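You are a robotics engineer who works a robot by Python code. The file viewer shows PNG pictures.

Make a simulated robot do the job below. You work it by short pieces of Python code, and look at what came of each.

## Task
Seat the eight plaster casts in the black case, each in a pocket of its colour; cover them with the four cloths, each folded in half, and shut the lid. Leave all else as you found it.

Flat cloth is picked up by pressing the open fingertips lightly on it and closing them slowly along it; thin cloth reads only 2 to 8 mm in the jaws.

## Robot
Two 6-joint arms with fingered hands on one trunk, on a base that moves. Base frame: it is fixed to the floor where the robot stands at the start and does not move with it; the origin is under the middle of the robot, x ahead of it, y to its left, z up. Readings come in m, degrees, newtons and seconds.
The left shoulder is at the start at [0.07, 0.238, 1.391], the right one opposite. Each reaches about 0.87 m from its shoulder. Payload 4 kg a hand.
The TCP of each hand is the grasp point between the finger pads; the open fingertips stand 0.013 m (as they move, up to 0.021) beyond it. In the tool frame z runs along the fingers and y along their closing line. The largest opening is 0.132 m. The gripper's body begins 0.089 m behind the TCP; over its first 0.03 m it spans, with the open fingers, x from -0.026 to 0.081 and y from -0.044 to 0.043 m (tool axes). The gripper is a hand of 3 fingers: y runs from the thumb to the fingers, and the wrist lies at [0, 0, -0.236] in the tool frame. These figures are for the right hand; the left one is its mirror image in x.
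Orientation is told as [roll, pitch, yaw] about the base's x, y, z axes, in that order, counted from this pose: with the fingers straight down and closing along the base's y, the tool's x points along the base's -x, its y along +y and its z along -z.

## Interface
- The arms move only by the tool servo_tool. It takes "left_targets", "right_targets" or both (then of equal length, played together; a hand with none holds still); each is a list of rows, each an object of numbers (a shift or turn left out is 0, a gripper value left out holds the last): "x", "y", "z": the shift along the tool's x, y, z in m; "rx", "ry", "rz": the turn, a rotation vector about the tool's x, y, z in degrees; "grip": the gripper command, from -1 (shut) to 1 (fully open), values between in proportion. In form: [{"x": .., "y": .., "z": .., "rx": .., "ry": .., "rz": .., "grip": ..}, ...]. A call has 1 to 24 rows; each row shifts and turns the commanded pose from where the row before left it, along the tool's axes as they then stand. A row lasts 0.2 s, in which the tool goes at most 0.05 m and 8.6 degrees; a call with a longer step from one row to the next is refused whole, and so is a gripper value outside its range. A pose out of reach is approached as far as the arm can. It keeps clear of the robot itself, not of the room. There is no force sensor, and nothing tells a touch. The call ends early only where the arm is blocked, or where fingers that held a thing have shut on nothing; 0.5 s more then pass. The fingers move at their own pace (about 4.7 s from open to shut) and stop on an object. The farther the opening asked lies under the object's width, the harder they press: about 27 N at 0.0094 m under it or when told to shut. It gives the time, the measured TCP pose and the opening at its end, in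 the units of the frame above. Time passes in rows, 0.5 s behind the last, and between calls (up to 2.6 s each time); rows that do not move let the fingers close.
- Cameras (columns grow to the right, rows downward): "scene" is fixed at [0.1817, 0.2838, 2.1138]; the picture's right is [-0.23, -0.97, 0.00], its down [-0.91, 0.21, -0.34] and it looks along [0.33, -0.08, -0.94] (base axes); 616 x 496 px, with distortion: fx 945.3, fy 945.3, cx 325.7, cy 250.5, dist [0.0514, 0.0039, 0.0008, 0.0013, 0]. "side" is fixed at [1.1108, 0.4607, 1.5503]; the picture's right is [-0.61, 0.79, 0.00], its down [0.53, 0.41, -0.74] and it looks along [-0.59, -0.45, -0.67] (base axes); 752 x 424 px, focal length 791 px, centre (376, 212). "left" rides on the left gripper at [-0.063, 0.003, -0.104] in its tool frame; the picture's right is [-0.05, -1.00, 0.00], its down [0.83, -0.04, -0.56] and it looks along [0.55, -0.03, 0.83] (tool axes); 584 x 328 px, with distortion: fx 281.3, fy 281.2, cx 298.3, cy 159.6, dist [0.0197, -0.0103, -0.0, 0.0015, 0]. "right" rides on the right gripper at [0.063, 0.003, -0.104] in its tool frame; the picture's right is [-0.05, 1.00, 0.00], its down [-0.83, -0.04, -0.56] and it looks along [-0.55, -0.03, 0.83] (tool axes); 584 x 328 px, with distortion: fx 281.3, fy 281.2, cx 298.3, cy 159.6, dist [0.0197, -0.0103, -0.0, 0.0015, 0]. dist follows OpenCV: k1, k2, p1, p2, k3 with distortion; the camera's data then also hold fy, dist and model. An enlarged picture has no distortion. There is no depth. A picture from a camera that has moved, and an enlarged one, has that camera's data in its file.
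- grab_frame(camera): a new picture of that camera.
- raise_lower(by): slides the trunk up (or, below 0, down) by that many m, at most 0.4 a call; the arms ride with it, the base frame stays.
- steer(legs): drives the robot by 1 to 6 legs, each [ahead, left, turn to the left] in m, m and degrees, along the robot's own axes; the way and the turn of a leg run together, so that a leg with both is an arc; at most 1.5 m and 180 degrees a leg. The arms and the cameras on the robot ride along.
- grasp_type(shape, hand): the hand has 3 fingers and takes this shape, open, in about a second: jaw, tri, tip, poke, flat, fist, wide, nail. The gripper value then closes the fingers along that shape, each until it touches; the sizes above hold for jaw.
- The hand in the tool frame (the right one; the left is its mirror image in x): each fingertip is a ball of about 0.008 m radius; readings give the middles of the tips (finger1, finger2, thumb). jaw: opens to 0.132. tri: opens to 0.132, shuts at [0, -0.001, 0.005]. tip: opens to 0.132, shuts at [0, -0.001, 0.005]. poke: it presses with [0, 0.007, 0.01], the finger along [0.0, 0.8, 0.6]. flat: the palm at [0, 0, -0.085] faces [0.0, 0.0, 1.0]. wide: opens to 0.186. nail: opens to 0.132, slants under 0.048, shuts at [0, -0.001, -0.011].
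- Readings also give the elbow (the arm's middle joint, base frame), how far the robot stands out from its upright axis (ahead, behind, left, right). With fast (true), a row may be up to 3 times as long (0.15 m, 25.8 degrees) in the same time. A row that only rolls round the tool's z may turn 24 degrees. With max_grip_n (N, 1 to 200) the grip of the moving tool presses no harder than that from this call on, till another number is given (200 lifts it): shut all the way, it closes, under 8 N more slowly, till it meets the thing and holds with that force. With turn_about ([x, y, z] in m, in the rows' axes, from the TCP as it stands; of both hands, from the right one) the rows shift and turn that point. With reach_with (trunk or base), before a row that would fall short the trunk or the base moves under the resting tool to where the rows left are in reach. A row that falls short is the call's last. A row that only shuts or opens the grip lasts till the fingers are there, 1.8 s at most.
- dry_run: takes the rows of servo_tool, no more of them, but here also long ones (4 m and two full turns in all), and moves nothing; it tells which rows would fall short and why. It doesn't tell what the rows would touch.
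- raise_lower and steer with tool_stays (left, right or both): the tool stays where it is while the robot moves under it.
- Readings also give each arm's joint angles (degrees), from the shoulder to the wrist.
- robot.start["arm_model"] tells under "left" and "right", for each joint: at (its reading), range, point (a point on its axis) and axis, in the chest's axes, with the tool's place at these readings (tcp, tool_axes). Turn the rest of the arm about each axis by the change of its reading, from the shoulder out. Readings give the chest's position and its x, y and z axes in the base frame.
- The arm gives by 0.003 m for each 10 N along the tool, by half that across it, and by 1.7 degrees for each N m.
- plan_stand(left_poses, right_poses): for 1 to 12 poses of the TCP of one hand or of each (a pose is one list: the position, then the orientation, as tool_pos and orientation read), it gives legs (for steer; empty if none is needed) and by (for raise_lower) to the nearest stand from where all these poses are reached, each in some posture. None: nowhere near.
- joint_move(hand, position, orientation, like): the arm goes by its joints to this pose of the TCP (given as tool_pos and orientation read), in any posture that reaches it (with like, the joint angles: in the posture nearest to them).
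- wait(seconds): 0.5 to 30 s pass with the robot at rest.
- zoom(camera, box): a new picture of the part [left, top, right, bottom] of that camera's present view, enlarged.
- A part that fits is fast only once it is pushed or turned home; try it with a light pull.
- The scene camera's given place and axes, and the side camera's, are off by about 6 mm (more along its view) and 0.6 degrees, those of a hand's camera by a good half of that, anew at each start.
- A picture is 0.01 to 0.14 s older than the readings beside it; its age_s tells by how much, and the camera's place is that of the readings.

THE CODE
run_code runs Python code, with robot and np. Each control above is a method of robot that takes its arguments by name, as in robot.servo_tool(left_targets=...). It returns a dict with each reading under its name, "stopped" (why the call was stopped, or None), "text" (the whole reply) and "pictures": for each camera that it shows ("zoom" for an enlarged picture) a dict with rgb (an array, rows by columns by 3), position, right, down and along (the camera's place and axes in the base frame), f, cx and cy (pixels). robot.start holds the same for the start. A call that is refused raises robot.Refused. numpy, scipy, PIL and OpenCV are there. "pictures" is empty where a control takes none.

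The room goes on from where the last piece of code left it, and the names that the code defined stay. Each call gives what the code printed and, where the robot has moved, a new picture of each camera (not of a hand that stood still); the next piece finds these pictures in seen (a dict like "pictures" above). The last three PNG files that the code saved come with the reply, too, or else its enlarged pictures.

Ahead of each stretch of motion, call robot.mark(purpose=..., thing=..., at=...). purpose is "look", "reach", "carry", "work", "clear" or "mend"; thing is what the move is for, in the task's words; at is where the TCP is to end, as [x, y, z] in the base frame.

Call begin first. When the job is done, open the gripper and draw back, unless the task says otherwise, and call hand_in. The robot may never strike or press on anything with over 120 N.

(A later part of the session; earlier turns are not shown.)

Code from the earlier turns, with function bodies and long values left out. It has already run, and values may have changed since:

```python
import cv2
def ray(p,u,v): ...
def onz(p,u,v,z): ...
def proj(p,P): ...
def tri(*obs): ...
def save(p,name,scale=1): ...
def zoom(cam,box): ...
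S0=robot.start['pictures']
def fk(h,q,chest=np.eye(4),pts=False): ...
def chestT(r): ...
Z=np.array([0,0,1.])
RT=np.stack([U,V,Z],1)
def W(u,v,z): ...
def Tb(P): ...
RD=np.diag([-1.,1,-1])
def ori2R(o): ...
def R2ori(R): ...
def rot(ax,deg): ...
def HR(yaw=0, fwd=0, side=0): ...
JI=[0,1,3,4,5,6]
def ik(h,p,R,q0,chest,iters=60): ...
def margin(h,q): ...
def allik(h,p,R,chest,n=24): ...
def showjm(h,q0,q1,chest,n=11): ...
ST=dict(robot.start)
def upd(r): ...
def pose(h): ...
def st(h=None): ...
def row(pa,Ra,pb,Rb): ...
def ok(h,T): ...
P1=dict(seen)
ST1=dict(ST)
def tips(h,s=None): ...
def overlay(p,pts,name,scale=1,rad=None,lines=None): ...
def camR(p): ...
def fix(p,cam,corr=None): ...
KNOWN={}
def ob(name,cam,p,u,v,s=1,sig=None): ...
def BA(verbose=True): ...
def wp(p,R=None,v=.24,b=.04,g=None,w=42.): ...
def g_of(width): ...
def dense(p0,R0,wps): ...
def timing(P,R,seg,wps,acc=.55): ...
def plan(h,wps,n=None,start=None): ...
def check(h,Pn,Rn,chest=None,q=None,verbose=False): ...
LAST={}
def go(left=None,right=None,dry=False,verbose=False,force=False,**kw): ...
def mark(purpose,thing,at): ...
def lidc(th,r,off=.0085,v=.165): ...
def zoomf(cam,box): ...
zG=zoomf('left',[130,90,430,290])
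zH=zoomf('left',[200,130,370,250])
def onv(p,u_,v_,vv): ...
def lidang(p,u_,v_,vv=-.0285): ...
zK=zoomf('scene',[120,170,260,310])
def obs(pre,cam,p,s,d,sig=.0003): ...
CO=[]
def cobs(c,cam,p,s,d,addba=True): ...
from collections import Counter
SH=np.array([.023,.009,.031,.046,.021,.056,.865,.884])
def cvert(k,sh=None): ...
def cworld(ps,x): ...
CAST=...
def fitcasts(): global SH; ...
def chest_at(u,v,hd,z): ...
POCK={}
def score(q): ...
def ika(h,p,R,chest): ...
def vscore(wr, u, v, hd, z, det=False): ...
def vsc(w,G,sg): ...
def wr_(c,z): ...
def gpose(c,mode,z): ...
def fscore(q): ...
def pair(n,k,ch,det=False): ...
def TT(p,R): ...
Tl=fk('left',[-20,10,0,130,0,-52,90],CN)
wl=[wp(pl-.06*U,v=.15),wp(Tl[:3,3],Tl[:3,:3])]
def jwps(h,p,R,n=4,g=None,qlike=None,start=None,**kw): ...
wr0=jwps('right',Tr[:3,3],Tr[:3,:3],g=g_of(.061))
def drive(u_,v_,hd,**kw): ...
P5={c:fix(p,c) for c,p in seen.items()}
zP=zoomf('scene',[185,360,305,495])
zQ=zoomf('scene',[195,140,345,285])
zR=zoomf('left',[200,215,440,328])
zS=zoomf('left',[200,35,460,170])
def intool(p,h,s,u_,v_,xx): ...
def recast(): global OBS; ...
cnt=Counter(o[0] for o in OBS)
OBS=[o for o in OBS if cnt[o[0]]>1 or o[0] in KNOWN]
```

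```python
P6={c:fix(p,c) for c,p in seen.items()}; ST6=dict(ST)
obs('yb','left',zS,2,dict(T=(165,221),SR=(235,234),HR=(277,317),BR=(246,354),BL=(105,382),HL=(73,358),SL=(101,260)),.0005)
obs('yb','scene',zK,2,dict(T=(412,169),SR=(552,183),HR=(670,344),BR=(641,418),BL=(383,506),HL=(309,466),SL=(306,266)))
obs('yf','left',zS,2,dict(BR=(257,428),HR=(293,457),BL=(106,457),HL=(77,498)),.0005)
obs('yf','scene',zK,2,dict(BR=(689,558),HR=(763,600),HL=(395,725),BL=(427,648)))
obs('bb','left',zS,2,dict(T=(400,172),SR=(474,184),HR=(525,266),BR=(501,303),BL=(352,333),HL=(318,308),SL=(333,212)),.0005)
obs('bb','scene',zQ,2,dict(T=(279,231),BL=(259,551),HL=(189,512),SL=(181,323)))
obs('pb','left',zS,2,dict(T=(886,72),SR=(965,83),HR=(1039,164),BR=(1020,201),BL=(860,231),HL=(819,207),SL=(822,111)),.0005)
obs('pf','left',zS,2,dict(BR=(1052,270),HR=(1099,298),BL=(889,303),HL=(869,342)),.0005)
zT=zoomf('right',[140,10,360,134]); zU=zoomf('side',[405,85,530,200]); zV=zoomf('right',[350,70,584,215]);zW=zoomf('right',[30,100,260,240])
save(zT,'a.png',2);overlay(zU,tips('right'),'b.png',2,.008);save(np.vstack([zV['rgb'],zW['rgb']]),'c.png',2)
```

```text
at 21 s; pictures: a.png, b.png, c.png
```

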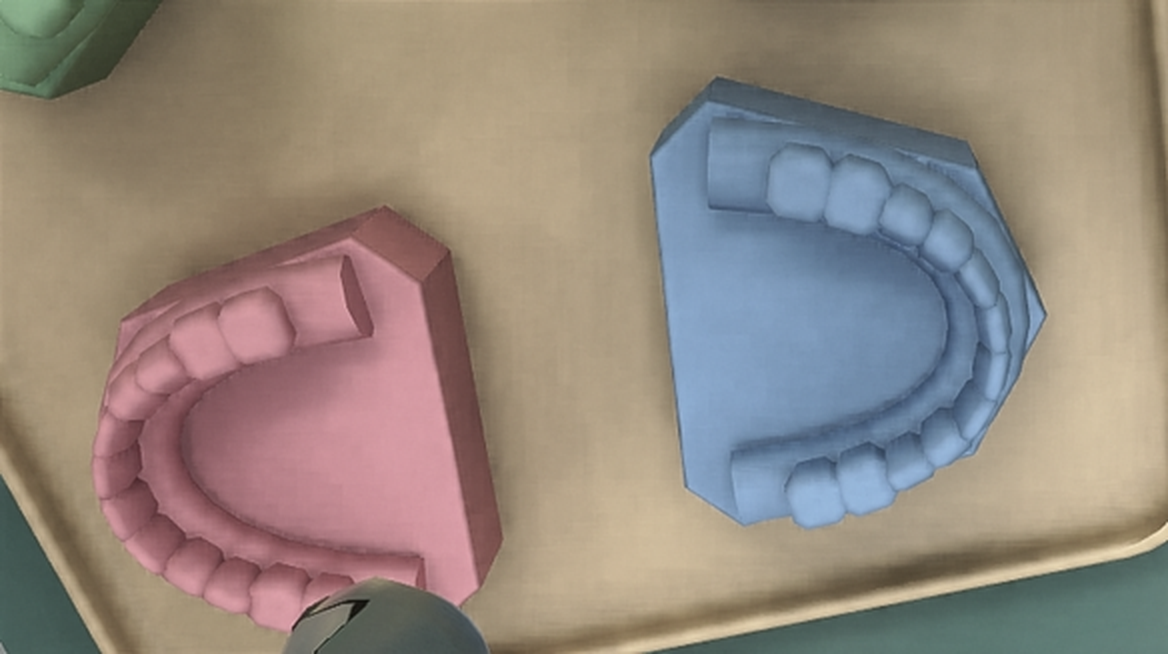

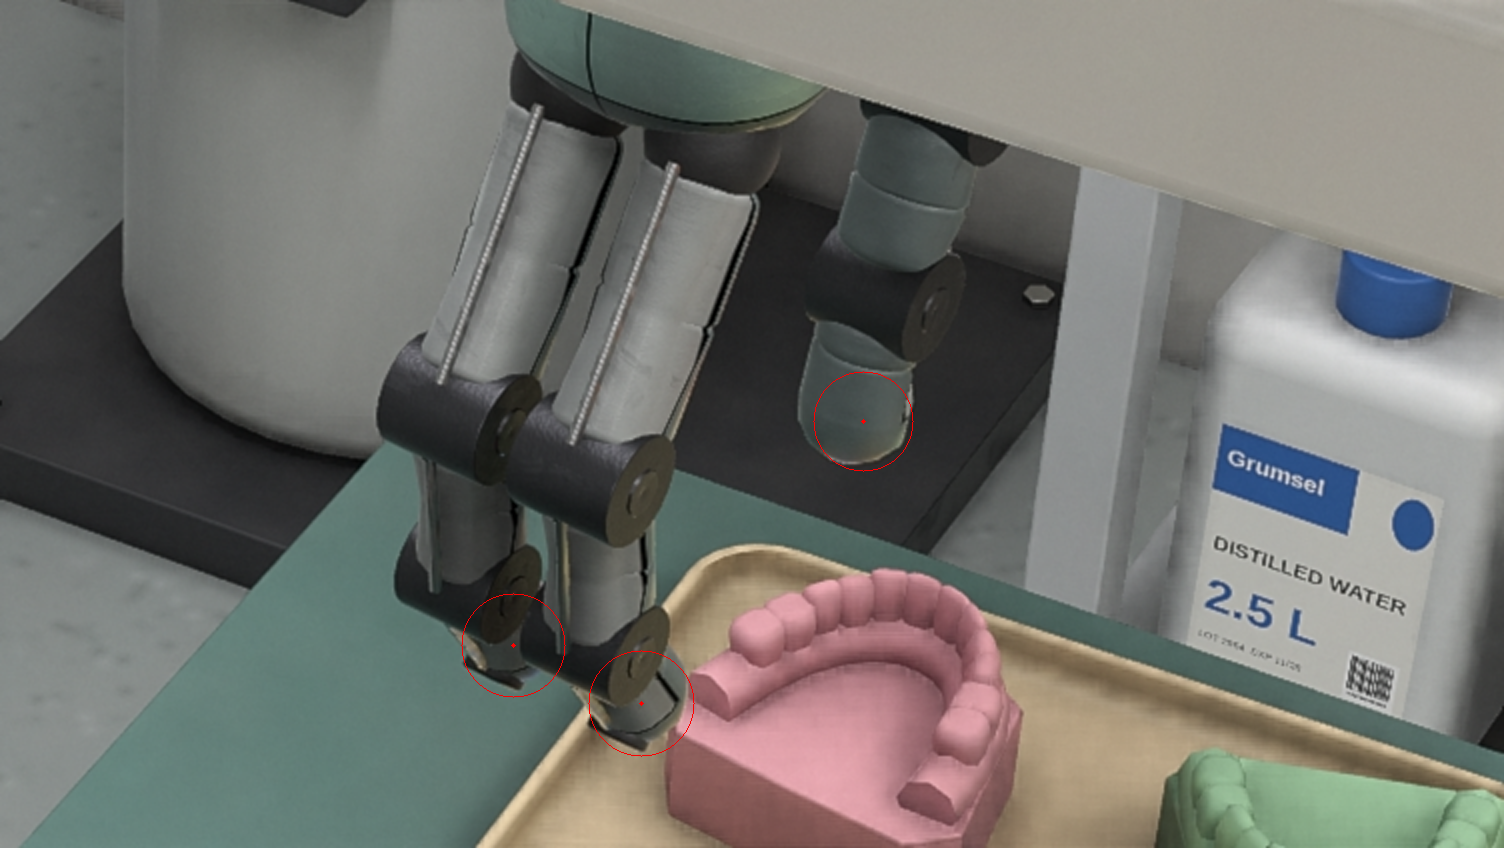

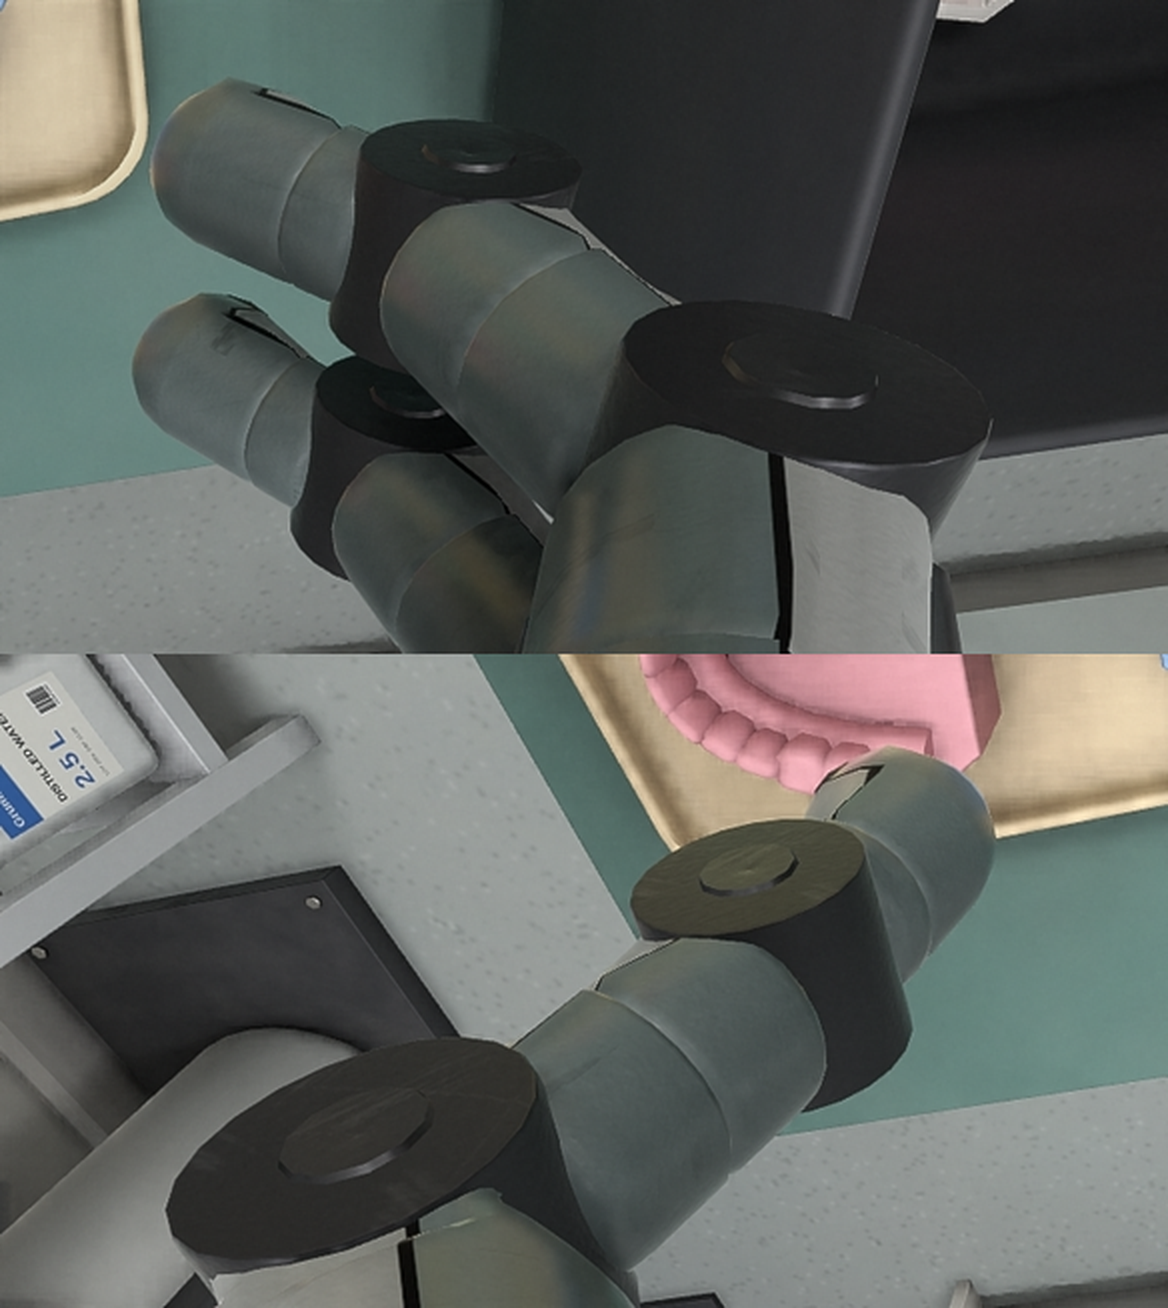

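```python
cobs('B1','right',zT,2,dict(Hpt=(706,100),Hpb=(719,76),Spt=(976,169),Spb=(969,142),Tpt=(1046,317),Smt=(974,454),Hmt=(743,525),Bmt=(686,488),Bpt=(650,159)))
cobs('P2','right',zT,2,dict(Hmt=(352,238),Hmb=(385,206),Bmt=(420,284),Bpt=(478,590),Smt=(121,321)))
recast()
t6=tips('right')
for i in range(3): KNOWN['r6_%d'%i]=t6[i]
ob('r6_0','right',zV,232,163,2,.0007);ob('r6_1','right',zV,204,363,2,.0007);ob('r6_2','right',zW,907,181,2,.0007)
ob('r6_0','side',zU,636,699,2,.001);ob('r6_1','side',zU,508,640,2,.001);ob('r6_2','side',zU,855,409,2,.0007)
for n,s_,r_,zz in[('k1',(644,492),(801,366),zV),('k2',(647,660),(469,153),zV),('k2b',(519,596),(407,395),zV),('tk2',(935,308),(749,213),zW)]:
    ob(n,'side',zU,*s_,2,.0003);ob(n,'right',zz,*r_,2,.0003)
X=BA();fitcasts()
p_,R_=pose('right')
for n in('k1','k2','k2b','tk2'): print(n,R_.T@(X[n]-p_))
for xx in(.011,.012,.013): print('tk1',intool(fix(zW,'right'),'right',ST,355/2,478/2,xx),intool(fix(zW,'right'),'right',ST,168/2,555/2,xx-.0008))
print('k1 outer',intool(fix(zV,'right'),'right',ST,992/2,420/2,(R_.T@(X['k1']-p_))[0]-.0008))
for n in sorted(X):
    if n[2:3]=='_' and n[0] in'pgby': print(n,Tb(X[n]).round(4),end='; ')
```

```text
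[('l1_2', 'scene', np.float64(1.4)), ('l1_0', 'side', np.float64(2.0)), ('l1_1', 'side', np.float64(2.0)), ('l1_2', 'side', np.float64(1.5)), ('r0_1', 'side', np.float64(1.5)), ('r0_2', 'side', np.float64(1.5)), ('l1_1', 'left', np.float64(1.2)), ('pb_BR', 'left', np.float64(1.3)), ('bb_HR', 'left', np.float64(1.3)), ('pb_BL', 'left', np.float64(1.1)), ('r6_1', 'right', np.float64(1.1)), ('r6_2', 'right', np.float64(1.2)), ('r6_2', 'side', np.float64(1.5))]
scene [ 3.  -0.2  1.3] [-0.15 -0.56  0.6 ]
side [-3.5 -1.1  0.4] [-0.3   0.13  0.09]
left [ 1.2  3.3 -4.3] [-0.45 -0.31  0.23]
right [-0.8  4.6 -4.1] [-0.27 -0.34 -0.29]
shape [0.0238 0.0082 0.0303 0.0437 0.0203 0.0538 0.8663 0.8853] rms 0.39 [('P2', 'Tpt', 'scene', np.float64(1.1)), ('G2', 'Hpb', 'scene', np.float64(1.0)), ('Y1', 'Hmb', 'side', np.float64(1.0)), ('G1', 'Smt', 'side', np.float64(1.3)), ('B1', 'Bpt', 'left', np.float64(1.0)), ('Y1', 'Spt', 'left', np.float64(1.1))]
B1 [ 0.4695  0.0441 -8.8323] centre [0.4972 0.0398]
Y1 [   0.5179    0.1353 -158.8495] centre [0.4918 0.1252]
G1 [  0.5158   0.2011 155.8544] centre [0.4902 0.2125]
P1 [   0.5158    0.3037 -167.0258] centre [0.4886 0.2974]
P2 [  0.4329   0.0343 170.9714] centre [0.4053 0.0387]
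G2 [ 0.381   0.117  16.5302] centre [0.4079 0.125 ]
Y2 [  0.4292   0.2039 165.5246] centre [0.4021 0.2109]
B2 [   0.4284    0.3005 -170.9155] centre [0.4007 0.296 ]
k1 [ 0.0201  0.0552 -0.0481]
k2 [ 0.0196  0.0504 -0.0143]
k2b [-0.0034  0.0501 -0.0144]
tk2 [ 0.0084 -0.0454 -0.0179]
tk1 [ 0.011  -0.0564 -0.0515] [ 0.0102 -0.0645 -0.0566]
tk1 [ 0.012  -0.0552 -0.0526] [ 0.0112 -0.0632 -0.0576]
tk1 [ 0.013  -0.0541 -0.0538] [ 0.0122 -0.0619 -0.0587]
k1 outer [ 0.0193  0.063  -0.0523]
bb_BL [0.7386 0.2373 0.8741]; bb_BR [0.7387 0.1835 0.8731]; bb_HL [0.7516 0.2479 0.8749]; bb_HR [0.7511 0.1732 0.8741]; bb_SL [0.791  0.2366 0.8777]; bb_SR [0.792  0.185  0.8754]; bb_T [0.8045 0.2107 0.8758]; bf_BL [0.7072 0.2384 0.8737]; bf_BR [0.7061 0.1842 0.8759]; bf_SL [0.653  0.2368 0.8732]; bf_SR [0.6531 0.1858 0.8724]; gb_BL [0.7411 0.1468 0.8675]; gb_BR [0.7375 0.0941 0.8732]; gb_HL [0.7511 0.1583 0.8748]; gb_HR [0.7504 0.0836 0.8743]; gb_SL [0.7926 0.1464 0.8739]; gb_SR [0.792  0.0951 0.8736]; gb_T [0.805  0.1206 0.873 ]; gf_BL [0.7063 0.1482 0.8751]; gf_BR [0.7063 0.0944 0.8744]; gf_HL [0.6938 0.1584 0.8741]; gf_HR [0.6923 0.0842 0.8771]; gf_SL [0.6521 0.147  0.8744]; gf_SR [0.6511 0.0962 0.8781]; pb_BL [0.7373 0.0579 0.8743]; pb_BR [0.7372 0.0045 0.8742]; pb_HL [0.7507 0.0685 0.8735]; pb_HR [ 0.7502 -0.0063  0.8737]; pb_SL [0.7915 0.0566 0.8749]; pb_SR [0.7912 0.0054 0.8745]; pb_T [0.8045 0.0303 0.8735]; pf_BL [0.7062 0.0585 0.8748]; pf_BR [0.7059 0.0045 0.8742]; pf_HL [0.6934 0.0685 0.8733]; pf_HR [ 0.6927 -0.0062  0.8739]; pf_SL [0.6535 0.0562 0.8692]; pf_SR [0.6522 0.0055 0.8724]; yb_BL [0.7392 0.3269 0.8743]; yb_BR [0.7373 0.2741 0.8772]; yb_HL [0.7522 0.338  0.8747]; yb_HR [0.7517 0.2635 0.8741]; yb_SL [0.7928 0.326  0.8756]; yb_SR [0.7927 0.2749 0.8747]; yb_T [0.805  0.3002 0.8758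]; yf_BL [0.7077 0.3276 0.8748]; yf_BR [0.7071 0.2742 0.875 ]; yf_HL [0.6949 0.3383 0.874 ]; yf_HR [0.6946 0.2634 0.8723];
at 21 s; pictures: none, as the robot has not moved
```

```python
for k,v_ in dict(P=.0313,G=.1212,B=.2110,Y=.3009).items():
    du=(v_-.03)*.005
    POCK[k+'f']=np.array([.7059+du-.0065,v_,179.7]);POCK[k+'b']=np.array([.7372+du+.0065,v_,-.3])
sc6=P6['scene'];zX=zoomf('scene',[95,160,235,335]);zY=zoomf('scene',[300,80,440,230])
def rect(u0,u1,v0,v1,z): return np.array([W(u0,v0,z),W(u1,v0,z),W(u1,v1,z),W(u0,v1,z),W(u0,v0,z)])
L=[rect(.6195,.825,-.0215,.3535,.962),rect(.6195,.825,-.0215,.3535,.866)]
overlay(zX,None,'a.png',2,lines=L);overlay(zY,None,'b.png',2,lines=L);overlay(fix(zG,'left'),None,'c.png',2,lines=L)
```

```text
at 21 s; pictures: a.png, b.png, c.png
```

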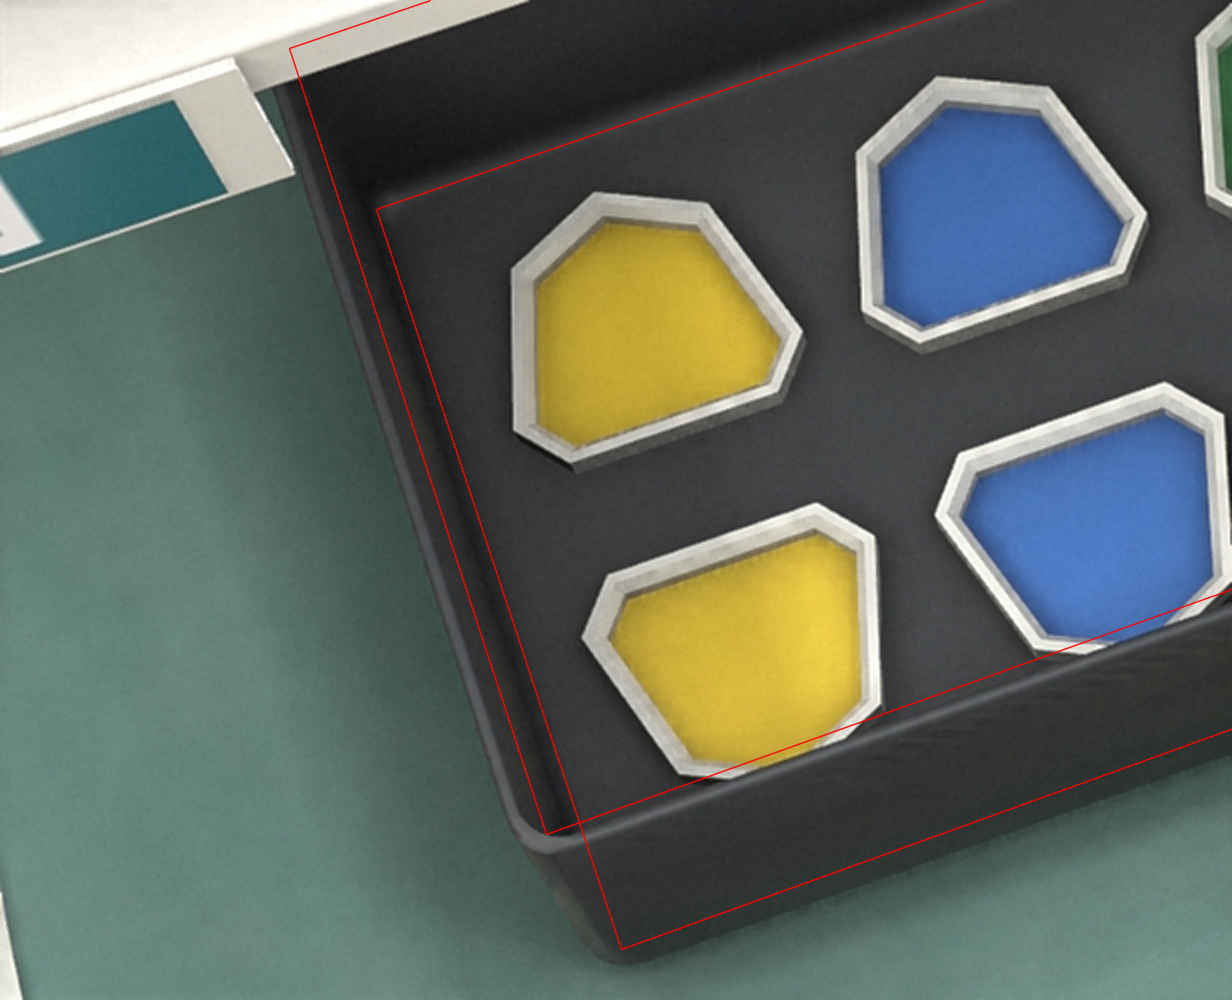

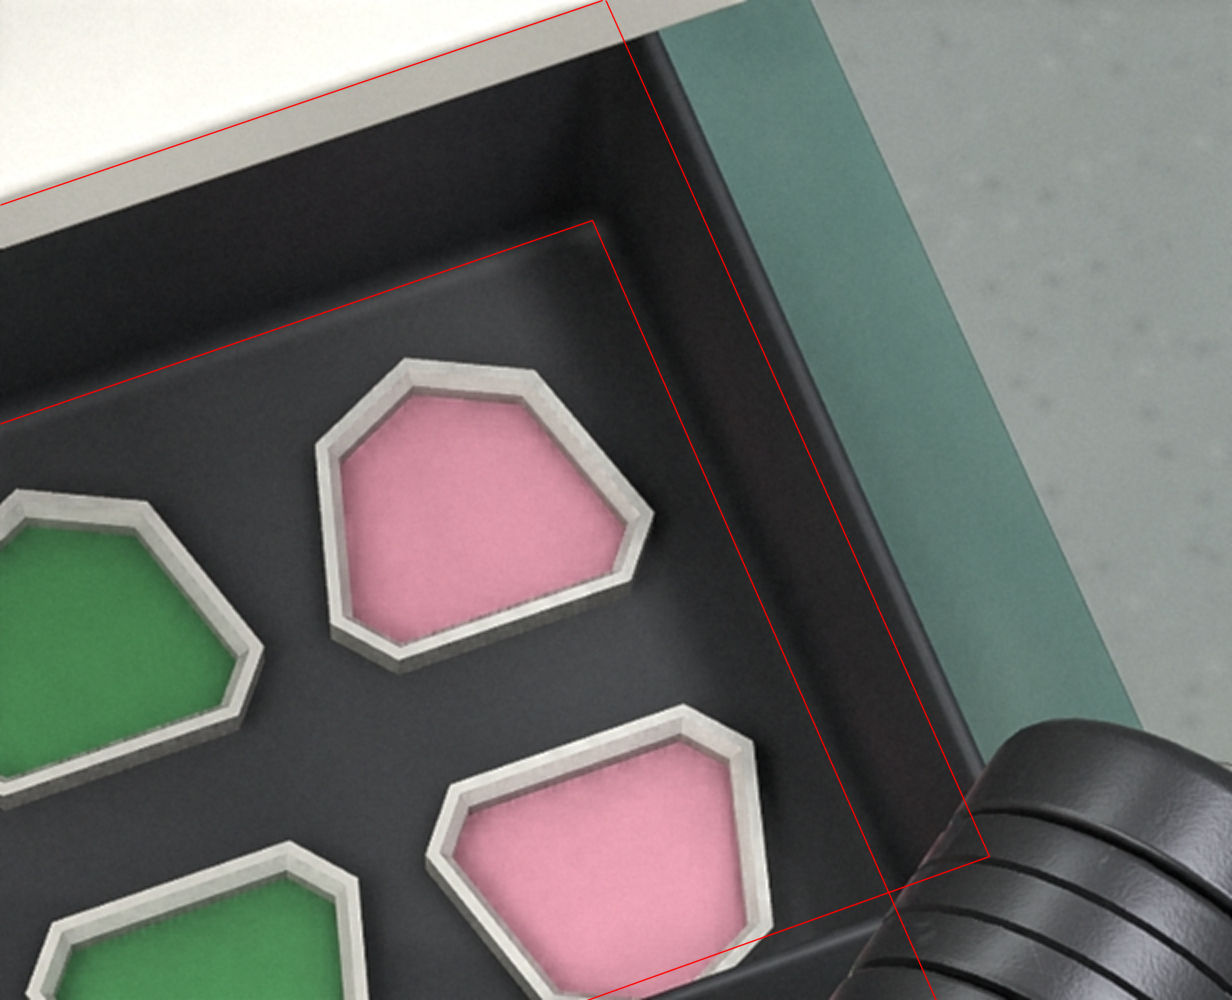

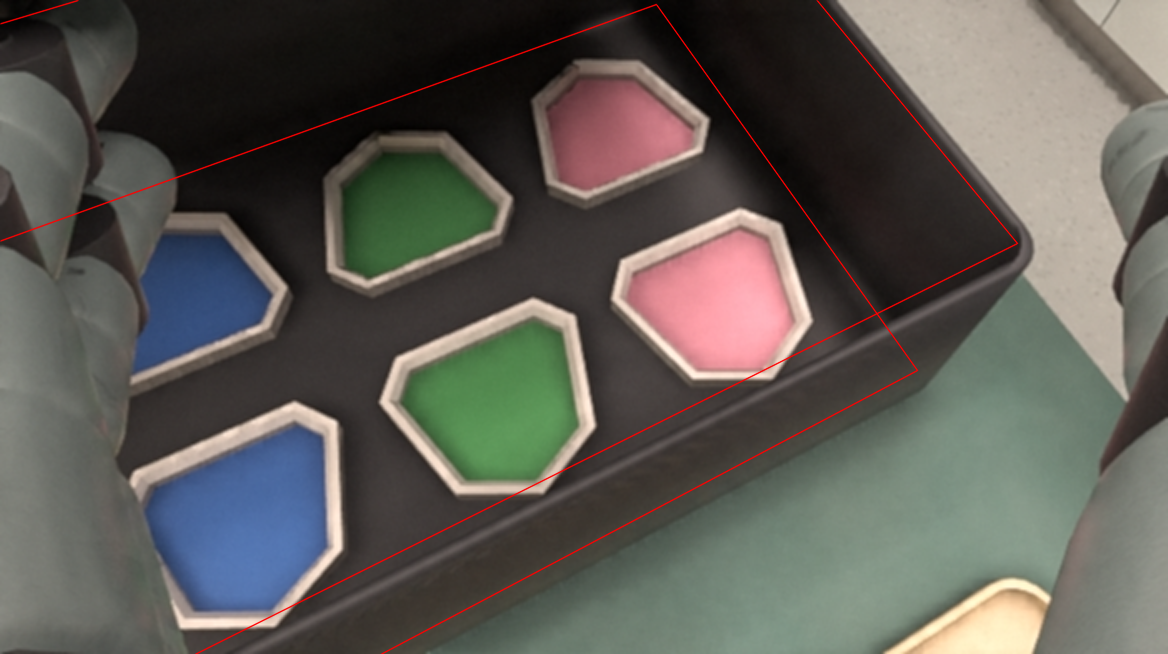

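```python
PSI=50.3;ZT=.8853;ZP=.8848
def gT(s,beta=4.5,h=-.00125):
    # tool pose in the cast's frame (origin: heel middle, top of the base)
    d=np.array([np.cos(np.radians(PSI)),s*np.sin(np.radians(PSI)),0]);S=np.array([SH[3],s*SH[4],0])
    mid=S+d*(.00345-.0742/2)+[0,0,h]
    R=rot(Z,s*PSI-90)@RD;R=rot(np.cross(d,Z),beta)@R
    return TT(mid-R@[0,-.0006,.0048],R)
def castT(c,z): return TT(W(c[0],c[1],z),RT@rot(Z,c[2]))
def seatT(k,s,tilt=2.5,dz=0,back=0):
    d=np.array([np.cos(np.radians(PSI)),s*np.sin(np.radians(PSI)),0]);piv=np.array([.0041,-s*.027,-.019])
    R=rot(np.cross(d,Z),tilt);M=TT(piv-R@piv+[0,0,dz]-back*d,R)
    return castT(POCK[k],ZP)@M
def handpts(w):
    e=(w-.061)/2;out=[]
    for x,y,z,r,hl in[(sx*.0118,.0552+.14*e,-.0481,.0088,.0085) for sx in(1,-1)]+[(sx*.0118,.0504+.6*e,-.0143,.0078,.008) for sx in(1,-1)]+[(0,-.056-.14*e,-.052,.0098,.010),(0,-.0454-.6*e,-.018,.0087,.0085)]:
        for t in np.linspace(0,2*np.pi,12,endpoint=False):
            for sx in(1,-1): out.append([x+sx*hl,y+r*np.cos(t),z+r*np.sin(t)])
    for x,y,z,r in[(.0118,.0385+e,.0056,.008),(-.0118,.0385+e,.0056,.008),(0,-.0398-e,.0039,.009)]:
        for t in np.linspace(0,2*np.pi,12,endpoint=False): out.append([x+r*np.cos(t),y+r*np.sin(t),z])
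    return np.array(out)
POLY=[cvert(k+'t')[:2] for k in('Bp','Hp','Sp','Tp','Sm','Hm','Bm')]
def polydist(c,P):
    t=np.radians(c[2]);d=P[:,:2]-c[:2];q=np.stack([d[:,0]*np.cos(t)+d[:,1]*np.sin(t),-d[:,0]*np.sin(t)+d[:,1]*np.cos(t)],1)
    cn=(np.array(POLY)*1000).astype(np.float32);return min(-cv2.pointPolygonTest(cn,(float(a*1000),float(b*1000)),True) for a,b in q)
def tp(T,P): return P@T[:3,:3].T+T[:3,3]
SEQ=[('B1','Bb',1),('G2','Gb',1),('P2','Pb',-1),('P1','Pf',1),('B2','Bf',1),('Y1','Yb',1),('G1','Gf',-1),('Y2','Yf',-1)]
CH2=chest_at(.175,.495,10,1.48)
left=list(CAST)
for i,(n,k,s) in enumerate(SEQ):
    left.remove(n);ch=chestT(ST) if i<3 else CH2
    Tg=castT(CAST[n],ZT)@gT(s);Tp=seatT(k,s,dz=.002)@gT(s)
    P=Tb(tp(Tg,handpts(.069)));P=P[P[:,2]<.902];nb=min([polydist(CAST[m],P) for m in left]+[99])
    P=Tb(tp(Tp,handpts(.065)));wl_=[(P[:,0]-.617).min(),(.8265-P[:,0]).min(),(P[:,1]+.0238).min(),(.3555-P[:,1]).min()]
    Q=[ika('right',T[:3,3]+[0,0,dz],T[:3,:3],ch) for T,dz in((Tg,0),(Tg,.045),(Tp,.105),(Tp,0))]
    print(n,k,'nb',round(nb,1),'walls',(np.array(wl_)*1000).round(0),[None if q is None else q[JI].round(0).astype(int).tolist() for q in Q])
print(Tb(tp(castT(CAST['B1'],ZT)@gT(1),np.array([[.0118,.0366,.0056],[-.0118,.0366,.0056],[0,-.0378,.0039]]))))
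```

```text
B1 Bb nb 15.2 walls [ 95.   7. 167.  93.] [[-33, 31, 110, 28, -70, -21], [-36, 39, 119, 33, -73, -13], [22, 2, 79, 7, -96, -39], [24, 2, 58, 6, -76, -42]]
G2 Gb nb 2.3 walls [ 95.   8.  77. 183.] [[-43, 10, 119, 11, -73, -53], [-46, 13, 128, 13, -79, -49], [20, 15, 81, 19, -95, -42], [21, 12, 60, 16, -77, -47]]
P2 Pb nb 72.3 walls [ 95.   9.   4. 256.] [[-44, 34, 115, 31, -68, -98], [-49, 45, 124, 35, -68, -87], [19, 20, 80, 13, -96, 57], [21, 15, 59, 9, -77, 54]]
P1 Pf nb 7.7 walls [  8.  95.   4. 256.] [[-21, -2, 108, -6, -89, 126], [-22, -3, 117, -6, -97, 125], [8, 43, 79, 38, -94, 132], [13, 33, 57, 27, -80, 124]]
B2 Bf nb 9.5 walls [  9.  94. 184.  77.] [[-37, -6, 117, -9, -83, 128], [-38, -8, 126, -10, -90, 126], [11, 18, 92, 13, -108, 139], [12, 14, 73, 9, -90, 136]]
Y1 Yb nb -4.7 walls [ 96.   7. 257.   3.] [[-29, 36, 105, 29, -76, 128], [-33, 46, 113, 35, -78, 136], [22, 11, 79, 15, -95, -42], [24, 9, 57, 13, -76, -46]]
G1 Gf nb 31.0 walls [  9.  95.  77. 183.] [[-27, 28, 107, 30, -78, -88], [-30, 35, 116, 35, -81, -81], [8, 40, 83, 45, -96, -124], [12, 30, 62, 36, -83, -134]]
Y2 Yf nb 99 walls [ 10.  94. 257.   3.] [[-43, 31, 116, 28, -70, -93], [-47, 40, 125, 32, -71, -84], [12, 12, 92, 19, -107, -117], [12, 9, 73, 15, -89, -122]]
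[[0.5106 0.0686 0.8862]
 [0.5262 0.0509 0.8862]
 [0.4628 0.0106 0.882 ]]
at 21 s; pictures: none, as the robot has not moved
```

```python
def evalseq(SEQ,CH2,w=.069):
    left=list(CAST)
    for i,(n,k,s) in enumerate(SEQ):
        left.remove(n);ch=chestT(ST) if i<3 else CH2
        Tg=castT(CAST[n],ZT)@gT(s);Tp=seatT(k,s,dz=.002)@gT(s)
        P=Tb(tp(Tg,handpts(w)));P=P[P[:,2]<.902];nb=min([(round(polydist(CAST[m],P),1),m) for m in left]+[(99,'')])
        P2_=P[P[:,2]<.889];nb2=min([(round(polydist(CAST[m],P2_),1),m) for m in left]+[(99,'')])
        Q=[ika('right',T[:3,3]+[0,0,dz],T[:3,:3],ch) for T,dz in((Tg,0),(Tg,.045),(Tp,.105),(Tp,0))]
        print(n,k,nb,nb2,[None if q is None else q[JI].round(0).astype(int).tolist() for q in Q])
SEQ=[('B1','Bb',1),('G2','Gb',1),('P2','Pb',-1),('P1','Pf',1),('B2','Bf',1),('G1','Gf',1),('Y1','Yb',1),('Y2','Yf',-1)]
evalseq(SEQ,chest_at(.175,.51,10,1.48));evalseq([SEQ[0],('G2','Gb',-1)]+SEQ[2:],chest_at(.19,.52,3,1.48))
```

```text
B1 Bb (15.2, 'P2') (20.5, 'P2') [[-33, 31, 110, 28, -70, -21], [-36, 39, 119, 33, -73, -13], [22, 2, 79, 7, -96, -39], [24, 2, 58, 6, -76, -42]]
G2 Gb (2.3, 'Y2') (7.1, 'Y2') [[-43, 10, 119, 11, -73, -53], [-46, 13, 128, 13, -79, -49], [20, 15, 81, 19, -95, -42], [21, 12, 60, 16, -77, -47]]
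P2 Pb (72.3, 'Y1') (72.3, 'Y1') [[-44, 34, 115, 31, -68, -98], [-49, 45, 124, 35, -68, -87], [19, 20, 80, 13, -96, 57], [21, 15, 59, 9, -77, 54]]
P1 Pf (7.7, 'G1') (15.0, 'G1') [[-22, 1, 109, -2, -89, 127], [-23, 2, 117, -2, -97, 127], [8, 45, 77, 39, -93, 131], [14, 34, 55, 28, -78, 122]]
B2 Bf (9.5, 'Y2') (16.9, 'Y2') [[-37, -2, 117, -5, -83, 130], [-39, -3, 126, -5, -90, 129], [11, 20, 91, 16, -107, 139], [12, 16, 72, 10, -89, 136]]
G1 Gf (8.1, 'Y2') (15.4, 'Y2') [[-23, 23, 106, 21, -86, 170], [-25, 29, 115, 26, -91, 175], [9, 34, 86, 29, -101, 137], [11, 26, 67, 21, -85, 131]]
Y1 Yb (75.8, 'Y2') (75.8, 'Y2') [[-30, 39, 103, 32, -74, 129], [-34, 49, 112, 38, -75, 137], [22, 13, 79, 18, -95, -42], [23, 11, 57, 15, -76, -47]]
Y2 Yf (99, '') (99, '') [[-44, 35, 115, 31, -67, -92], [-49, 46, 124, 35, -67, -82], [12, 15, 92, 21, -107, -117], [12, 11, 73, 17, -89, -123]]
B1 Bb (15.2, 'P2') (20.5, 'P2') [[-33, 31, 110, 28, -70, -21], [-36, 39, 119, 33, -73, -13], [22, 2, 79, 7, -96, -39], [24, 2, 58, 6, -76, -42]]
G2 Gb (9.5, 'Y1') (16.8, 'Y1') [[-44, -2, 120, -5, -73, 44], [-46, -3, 129, -5, -80, 43], [21, 7, 80, 1, -98, 59], [23, 5, 59, -1, -78, 59]]
P2 Pb (72.3, 'Y1') (72.3, 'Y1') [[-44, 34, 115, 31, -68, -98], [-49, 45, 124, 35, -68, -87], [19, 20, 80, 13, -96, 57], [21, 15, 59, 9, -77, 54]]
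P1 Pf (7.7, 'G1') (15.0, 'G1') [[-20, -5, 107, -9, -89, 118], [-20, -6, 115, -10, -97, 117], [17, 35, 74, 27, -97, 123], [22, 27, 51, 20, -79, 117]]
B2 Bf (9.5, 'Y2') (16.9, 'Y2') [[-35, -7, 116, -9, -83, 121], [-37, -9, 125, -11, -90, 119], [15, 11, 88, 6, -108, 131], [16, 9, 69, 3, -89, 130]]
G1 Gf (8.1, 'Y2') (15.4, 'Y2') [[-19, 16, 104, 14, -89, 161], [-20, 20, 113, 17, -96, 164], [15, 24, 83, 18, -104, 129], [17, 19, 63, 13, -85, 125]]
Y1 Yb (75.8, 'Y2') (75.8, 'Y2') [[-23, 32, 102, 26, -80, 119], [-25, 39, 110, 31, -84, 125], [25, 5, 75, 10, -95, -48], [27, 4, 52, 9, -75, -51]]
Y2 Yf (99, '') (99, '') [[-38, 29, 114, 28, -74, -102], [-42, 38, 123, 33, -76, -94], [16, 6, 89, 12, -108, -125], [16, 5, 69, 10, -89, -128]]
at 21 s; pictures: none, as the robot has not moved
```

```python
COL=dict(B='blue',G='green',P='pink',Y='yellow')
def twp(T,dz=0,**kw): return wp(T[:3,3]+[0,0,dz],T[:3,:3],**kw)
def castlines(T):
    top=np.array([[*p,0] for p in POLY+POLY[:1]]);return [tp(T,top),tp(T,top-[0,0,.019])]
PO=np.array([(-.0065,.0268),(.0066,.0373),(.0478,.0256),(.061,0),(.0478,-.0256),(.0066,-.0373),(-.0065,-.0268),(-.0065,.0268)])
def pocklines(k): return [tp(castT(POCK[k],.8745),np.c_[PO,np.zeros(8)])]
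def zoomat(cam,P,half,base=None):
    p=fix(robot.grab_frame(camera=cam)['pictures'][cam],cam) if base is None else base
    u_,v_=proj(p,P)[0];H_,W_=p['rgb'].shape[:2];hw=half*W_/H_
    u_=np.clip(u_,hw,W_-hw);v_=np.clip(v_,half,H_-half)
    return zoomf(cam,[int(u_-hw),int(v_-half),int(u_+hw),int(v_+half)])
n,k,s=SEQ[0]
Tg=castT(CAST[n],ZT)@gT(s)
mark('reach','a blue plaster cast',Tg[:3,3])
go(right=[twp(Tg,.04,g=g_of(.069),b=.015),twp(Tg,v=.09)])
z=zoomat('right',cworld(CAST[n],[.027,0,ZT]),105,LAST['right']);overlay(z,tips('right'),'a.png',2,.008,castlines(castT(CAST[n],ZT)))
z2_=zoomat('side',cworld(CAST[n],[.027,0,ZT+.01]),50,LAST['side']);overlay(z2_,tips('right'),'b.png',1.5,.008,castlines(castT(CAST[n],ZT)))
print(Tb(tips('right')))
```

```text
right 10 rows; ik err 0.0000 margin 17 q2min 30 q4min 110 |q6|min 70 step 9 shelf 0.168 end [-33.  30.   0. 110.  28. -70. -21.]
right at [0.4898 0.0317 0.8877] err mm [-0.9 -3.7 -1.2] w 0.0684 t 23.7
Traceback (most recent call last):
  File "code41", line 17, in <module>
    z=zoomat('right',cworld(CAST[n],[.027,0,ZT]),105,LAST['right']);overlay(z,tips('right'),'a.png',2,.008,castlines(castT(CAST[n],ZT)))
                                                     ~~~~^^^^^^^^^
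KeyError: 'right'
at 24 s; pictures: scene, right, left, side
```

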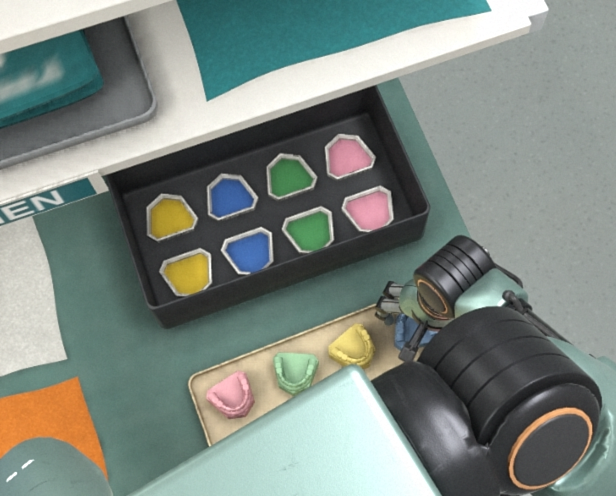

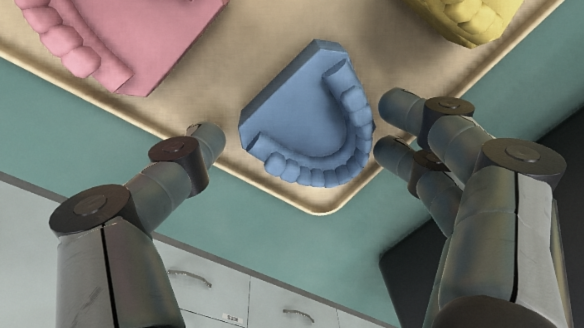

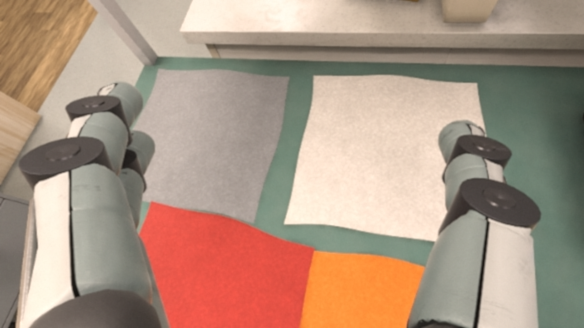

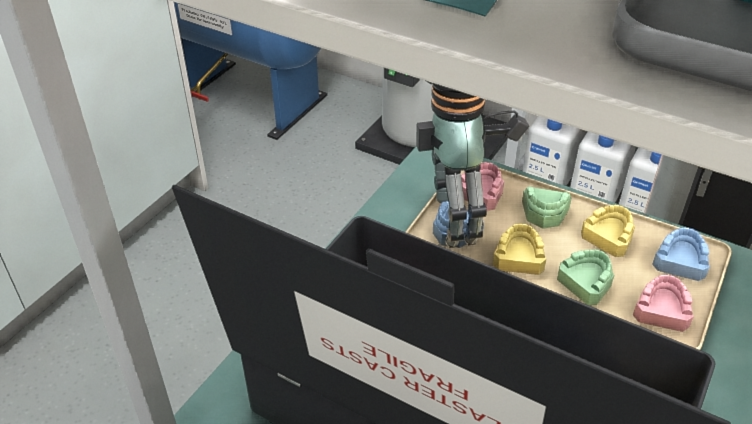

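```python
r=robot.grab_frame(camera='right');print(r.keys(),r['text'])
def camT(p):
    p=p.get('raw',p);return TT(np.array(p['position']),camR(p))
MT={h:np.linalg.inv(TT(np.array(robot.start[h+'_tool_pos']),ori2R(robot.start[h+'_orientation'])))@camT(S0[h]) for h in('left','right')}
def toolT(p,h): return camT(p)@np.linalg.inv(MT[h])
T=toolT(P6['right'],'right');print(Tb(T[:3,3]),R2ori(T[:3,:3]),Tb(ST6['right_tool_pos']),ST6['right_orientation'])
T=toolT(zT,'right');print(Tb(T[:3,3]))
T=toolT(seen['right'],'right');print(Tb(T[:3,3]),R2ori(T[:3,:3]),Tb(ST['right_tool_pos']),ST['right_orientation'],R2ori(Tg[:3,:3]))
T=toolT(P1['left'],'left');print(Tb(T[:3,3]),Tb(ST1['left_tool_pos']))
print(open('now.json').read()[:1500])
```

```text
dict_keys(['stopped', 'text', 'taken', 'pictures']) taken
[0.4963 0.043  0.9907] [  0.0839   0.0896 -91.1749] [0.496  0.0426 0.9907] [0.1, 0.0, -91.2]
[0.4963 0.043  0.9907]
[0.4898 0.0318 0.8875] [  4.7817   0.0473 -41.3027] [0.4898 0.0317 0.8877] [4.8, 0.0, -41.3] [  4.5      0.     -41.3323]
[0.5062 0.1046 0.9954] [0.5069 0.1047 0.9952]
{"scene": "pics/107_scene", "right": "pics/107_right", "left": "pics/107_left", "side": "pics/107_side"}
at 24 s; pictures: none, as the robot has not moved
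```

```python
print(ST6['chest position'],ST6['chest axes'],ST['chest position'],ST['chest axes'])
def grab(cam): return fix(robot.grab_frame(camera=cam)['pictures'][cam],cam)
z=zoomat('right',cworld(CAST[n],[.027,0,ZT]),105);overlay(z,tips('right'),'a.png',2,.008,castlines(castT(CAST[n],ZT)))
z2_=zoomat('side',cworld(CAST[n],[.027,0,ZT+.01]),50);overlay(z2_,tips('right'),'b.png',1.5,.008,castlines(castT(CAST[n],ZT)))
print(Tb(tips('right')))
```

```text
[0.138, 0.358, 1.4801] [[0.9544, 0.2986, -0.0033], [-0.2986, 0.9544, -0.0036], [0.0021, 0.0044, 1.0]] [0.1362, 0.3515, 1.4802] [[0.9544, 0.2986, -0.0007], [-0.2986, 0.9544, 0.0004], [0.0008, -0.0002, 1.0]]
[[0.5141 0.0692 0.8865]
 [0.5296 0.0509 0.8867]
 [0.4584 0.0036 0.8798]]
at 24 s; pictures: a.png, b.png
```

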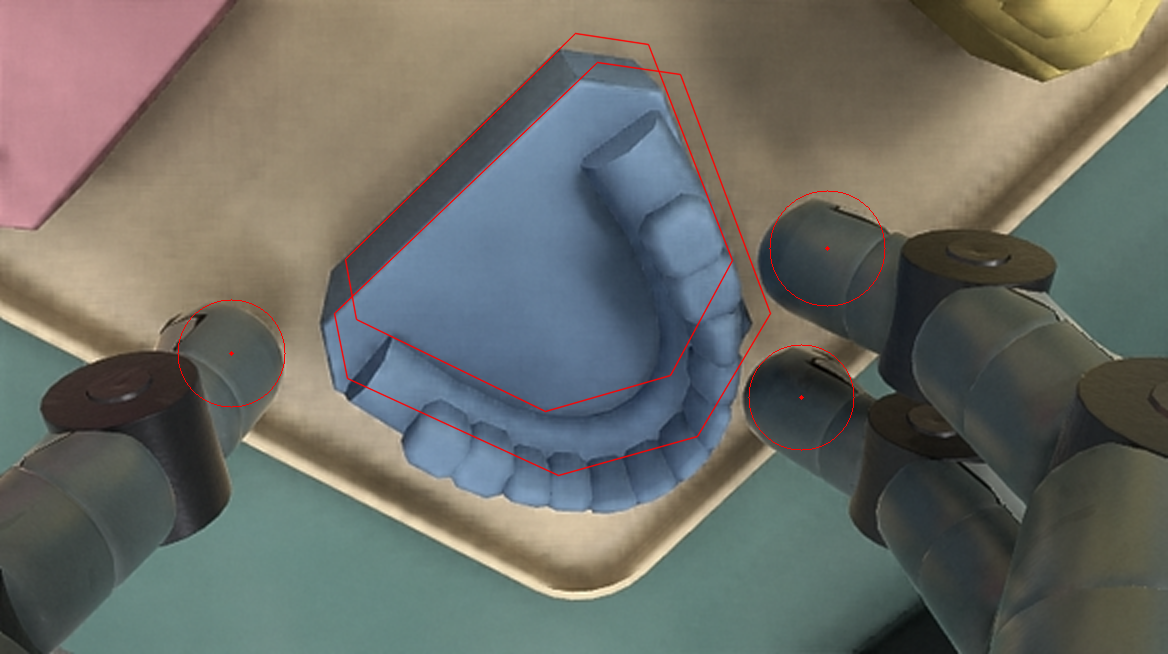

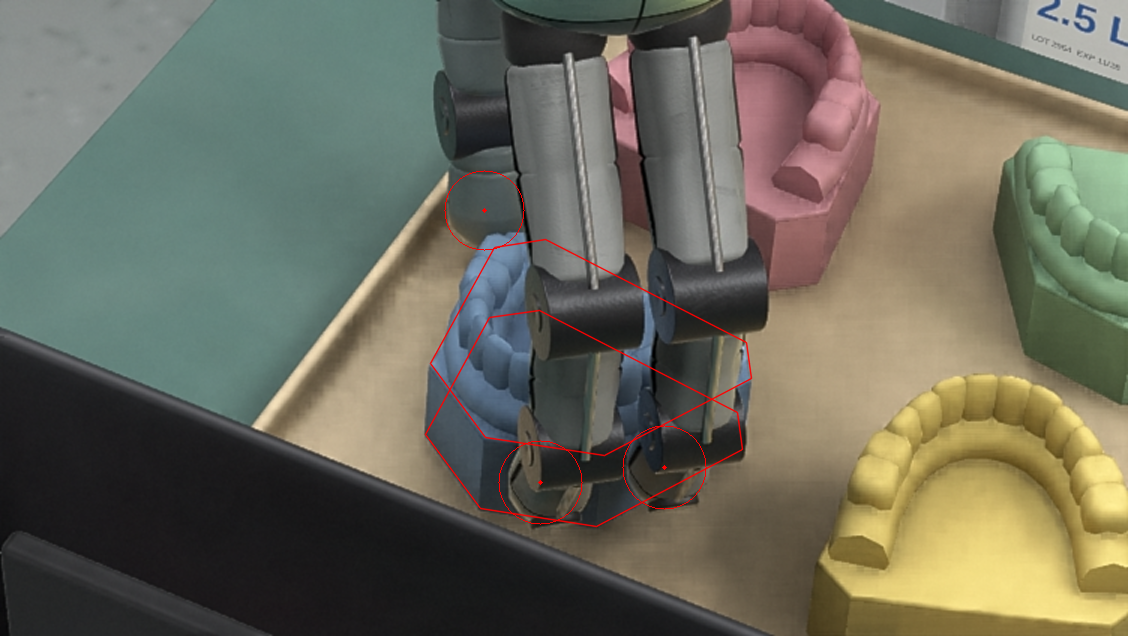

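```python
cobs('B1','right',z,2,dict(Bpt=(578,80),Bpb=(558,49),Hpt=(661,92),Hpb=(634,60),Spt=(751,322),Bmt=(321,323),Hmt=(331,388)))
recast()
OBS=[(o[:5]+(.002,)) if (o[0] in KNOWN and o[1] in('left','right')) else o for o in OBS]
t7=tips('right')
for i in range(3): KNOWN['r7_%d'%i]=t7[i]
ob('r7_2','side',z2_,486,205,1.5,.0007);ob('r7_1','side',z2_,546,484,1.5,.001);ob('r7_0','side',z2_,666,468,1.5,.001)
X=BA();fitcasts()
overlay(fix(z,'right'),tips('right'),'a.png',2,.008,castlines(castT(CAST[n],ZT)))
for n_ in ('bb_BL','bb_BR','pb_BR','pb_BL','pf_BR','yb_BL','yf_BL'): print(n_,Tb(X[n_]).round(4))
```

```text
[('l1_2', 'scene', np.float64(2.4)), ('l1_0', 'side', np.float64(2.3)), ('l1_1', 'side', np.float64(2.3)), ('l1_2', 'side', np.float64(1.7)), ('r1_0', 'scene', np.float64(1.4)), ('r0_1', 'side', np.float64(1.6)), ('r0_2', 'side', np.float64(1.3)), ('l1_0', 'left', np.float64(1.6)), ('l1_1', 'left', np.float64(2.3)), ('l1_2', 'left', np.float64(2.1)), ('lidFR', 'side', np.float64(1.3)), ('pb_BR', 'left', np.float64(1.2)), ('bb_HR', 'left', np.float64(1.3)), ('pb_BL', 'left', np.float64(1.1)), ('r6_0', 'right', np.float64(2.5)), ('r6_1', 'right', np.float64(1.6)), ('r6_2', 'right', np.float64(2.4)), ('r6_2', 'side', np.float64(1.5))]
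scene [-0.4  2.3  2.5] [ 0.03 -0.4   0.64]
side [-3.  -1.3  1.1] [-0.3   0.07  0.23]
left [ 0.2  1.9 -4. ] [-0.41 -0.1   0.23]
right [ 3.7  3.5 -4.8] [-0.68 -1.09 -0.39]
shape [0.0237 0.0082 0.0303 0.0437 0.0203 0.0538 0.8668 0.8857] rms 0.4 [('P2', 'Tpt', 'scene', np.float64(1.2)), ('Y1', 'Hmb', 'side', np.float64(1.1)), ('G1', 'Smt', 'side', np.float64(1.3)), ('Y1', 'Spt', 'left', np.float64(1.1))]
B1 [ 0.4709  0.0436 -8.9773] centre [0.4985 0.0392]
Y1 [   0.5192    0.1348 -158.8907] centre [0.4931 0.1247]
G1 [  0.5172   0.2005 155.7464] centre [0.4917 0.212 ]
P1 [   0.5174    0.3029 -167.0834] centre [0.4901 0.2967]
P2 [  0.4342   0.034  170.8653] centre [0.4065 0.0384]
G2 [ 0.3825  0.1167 16.4613] centre [0.4094 0.1247]
Y2 [  0.4309   0.2034 165.3737] centre [0.4038 0.2105]
B2 [   0.4301    0.2998 -170.9941] centre [0.4025 0.2954]
bb_BL [0.7398 0.2362 0.8749]
bb_BR [0.74   0.1825 0.8737]
pb_BR [0.7383 0.0036 0.8753]
pb_BL [0.7385 0.057  0.8752]
pf_BR [0.7069 0.0037 0.8752]
yb_BL [0.7405 0.3257 0.8749]
yf_BL [0.709  0.3265 0.8755]
at 24 s; pictures: a.png
```

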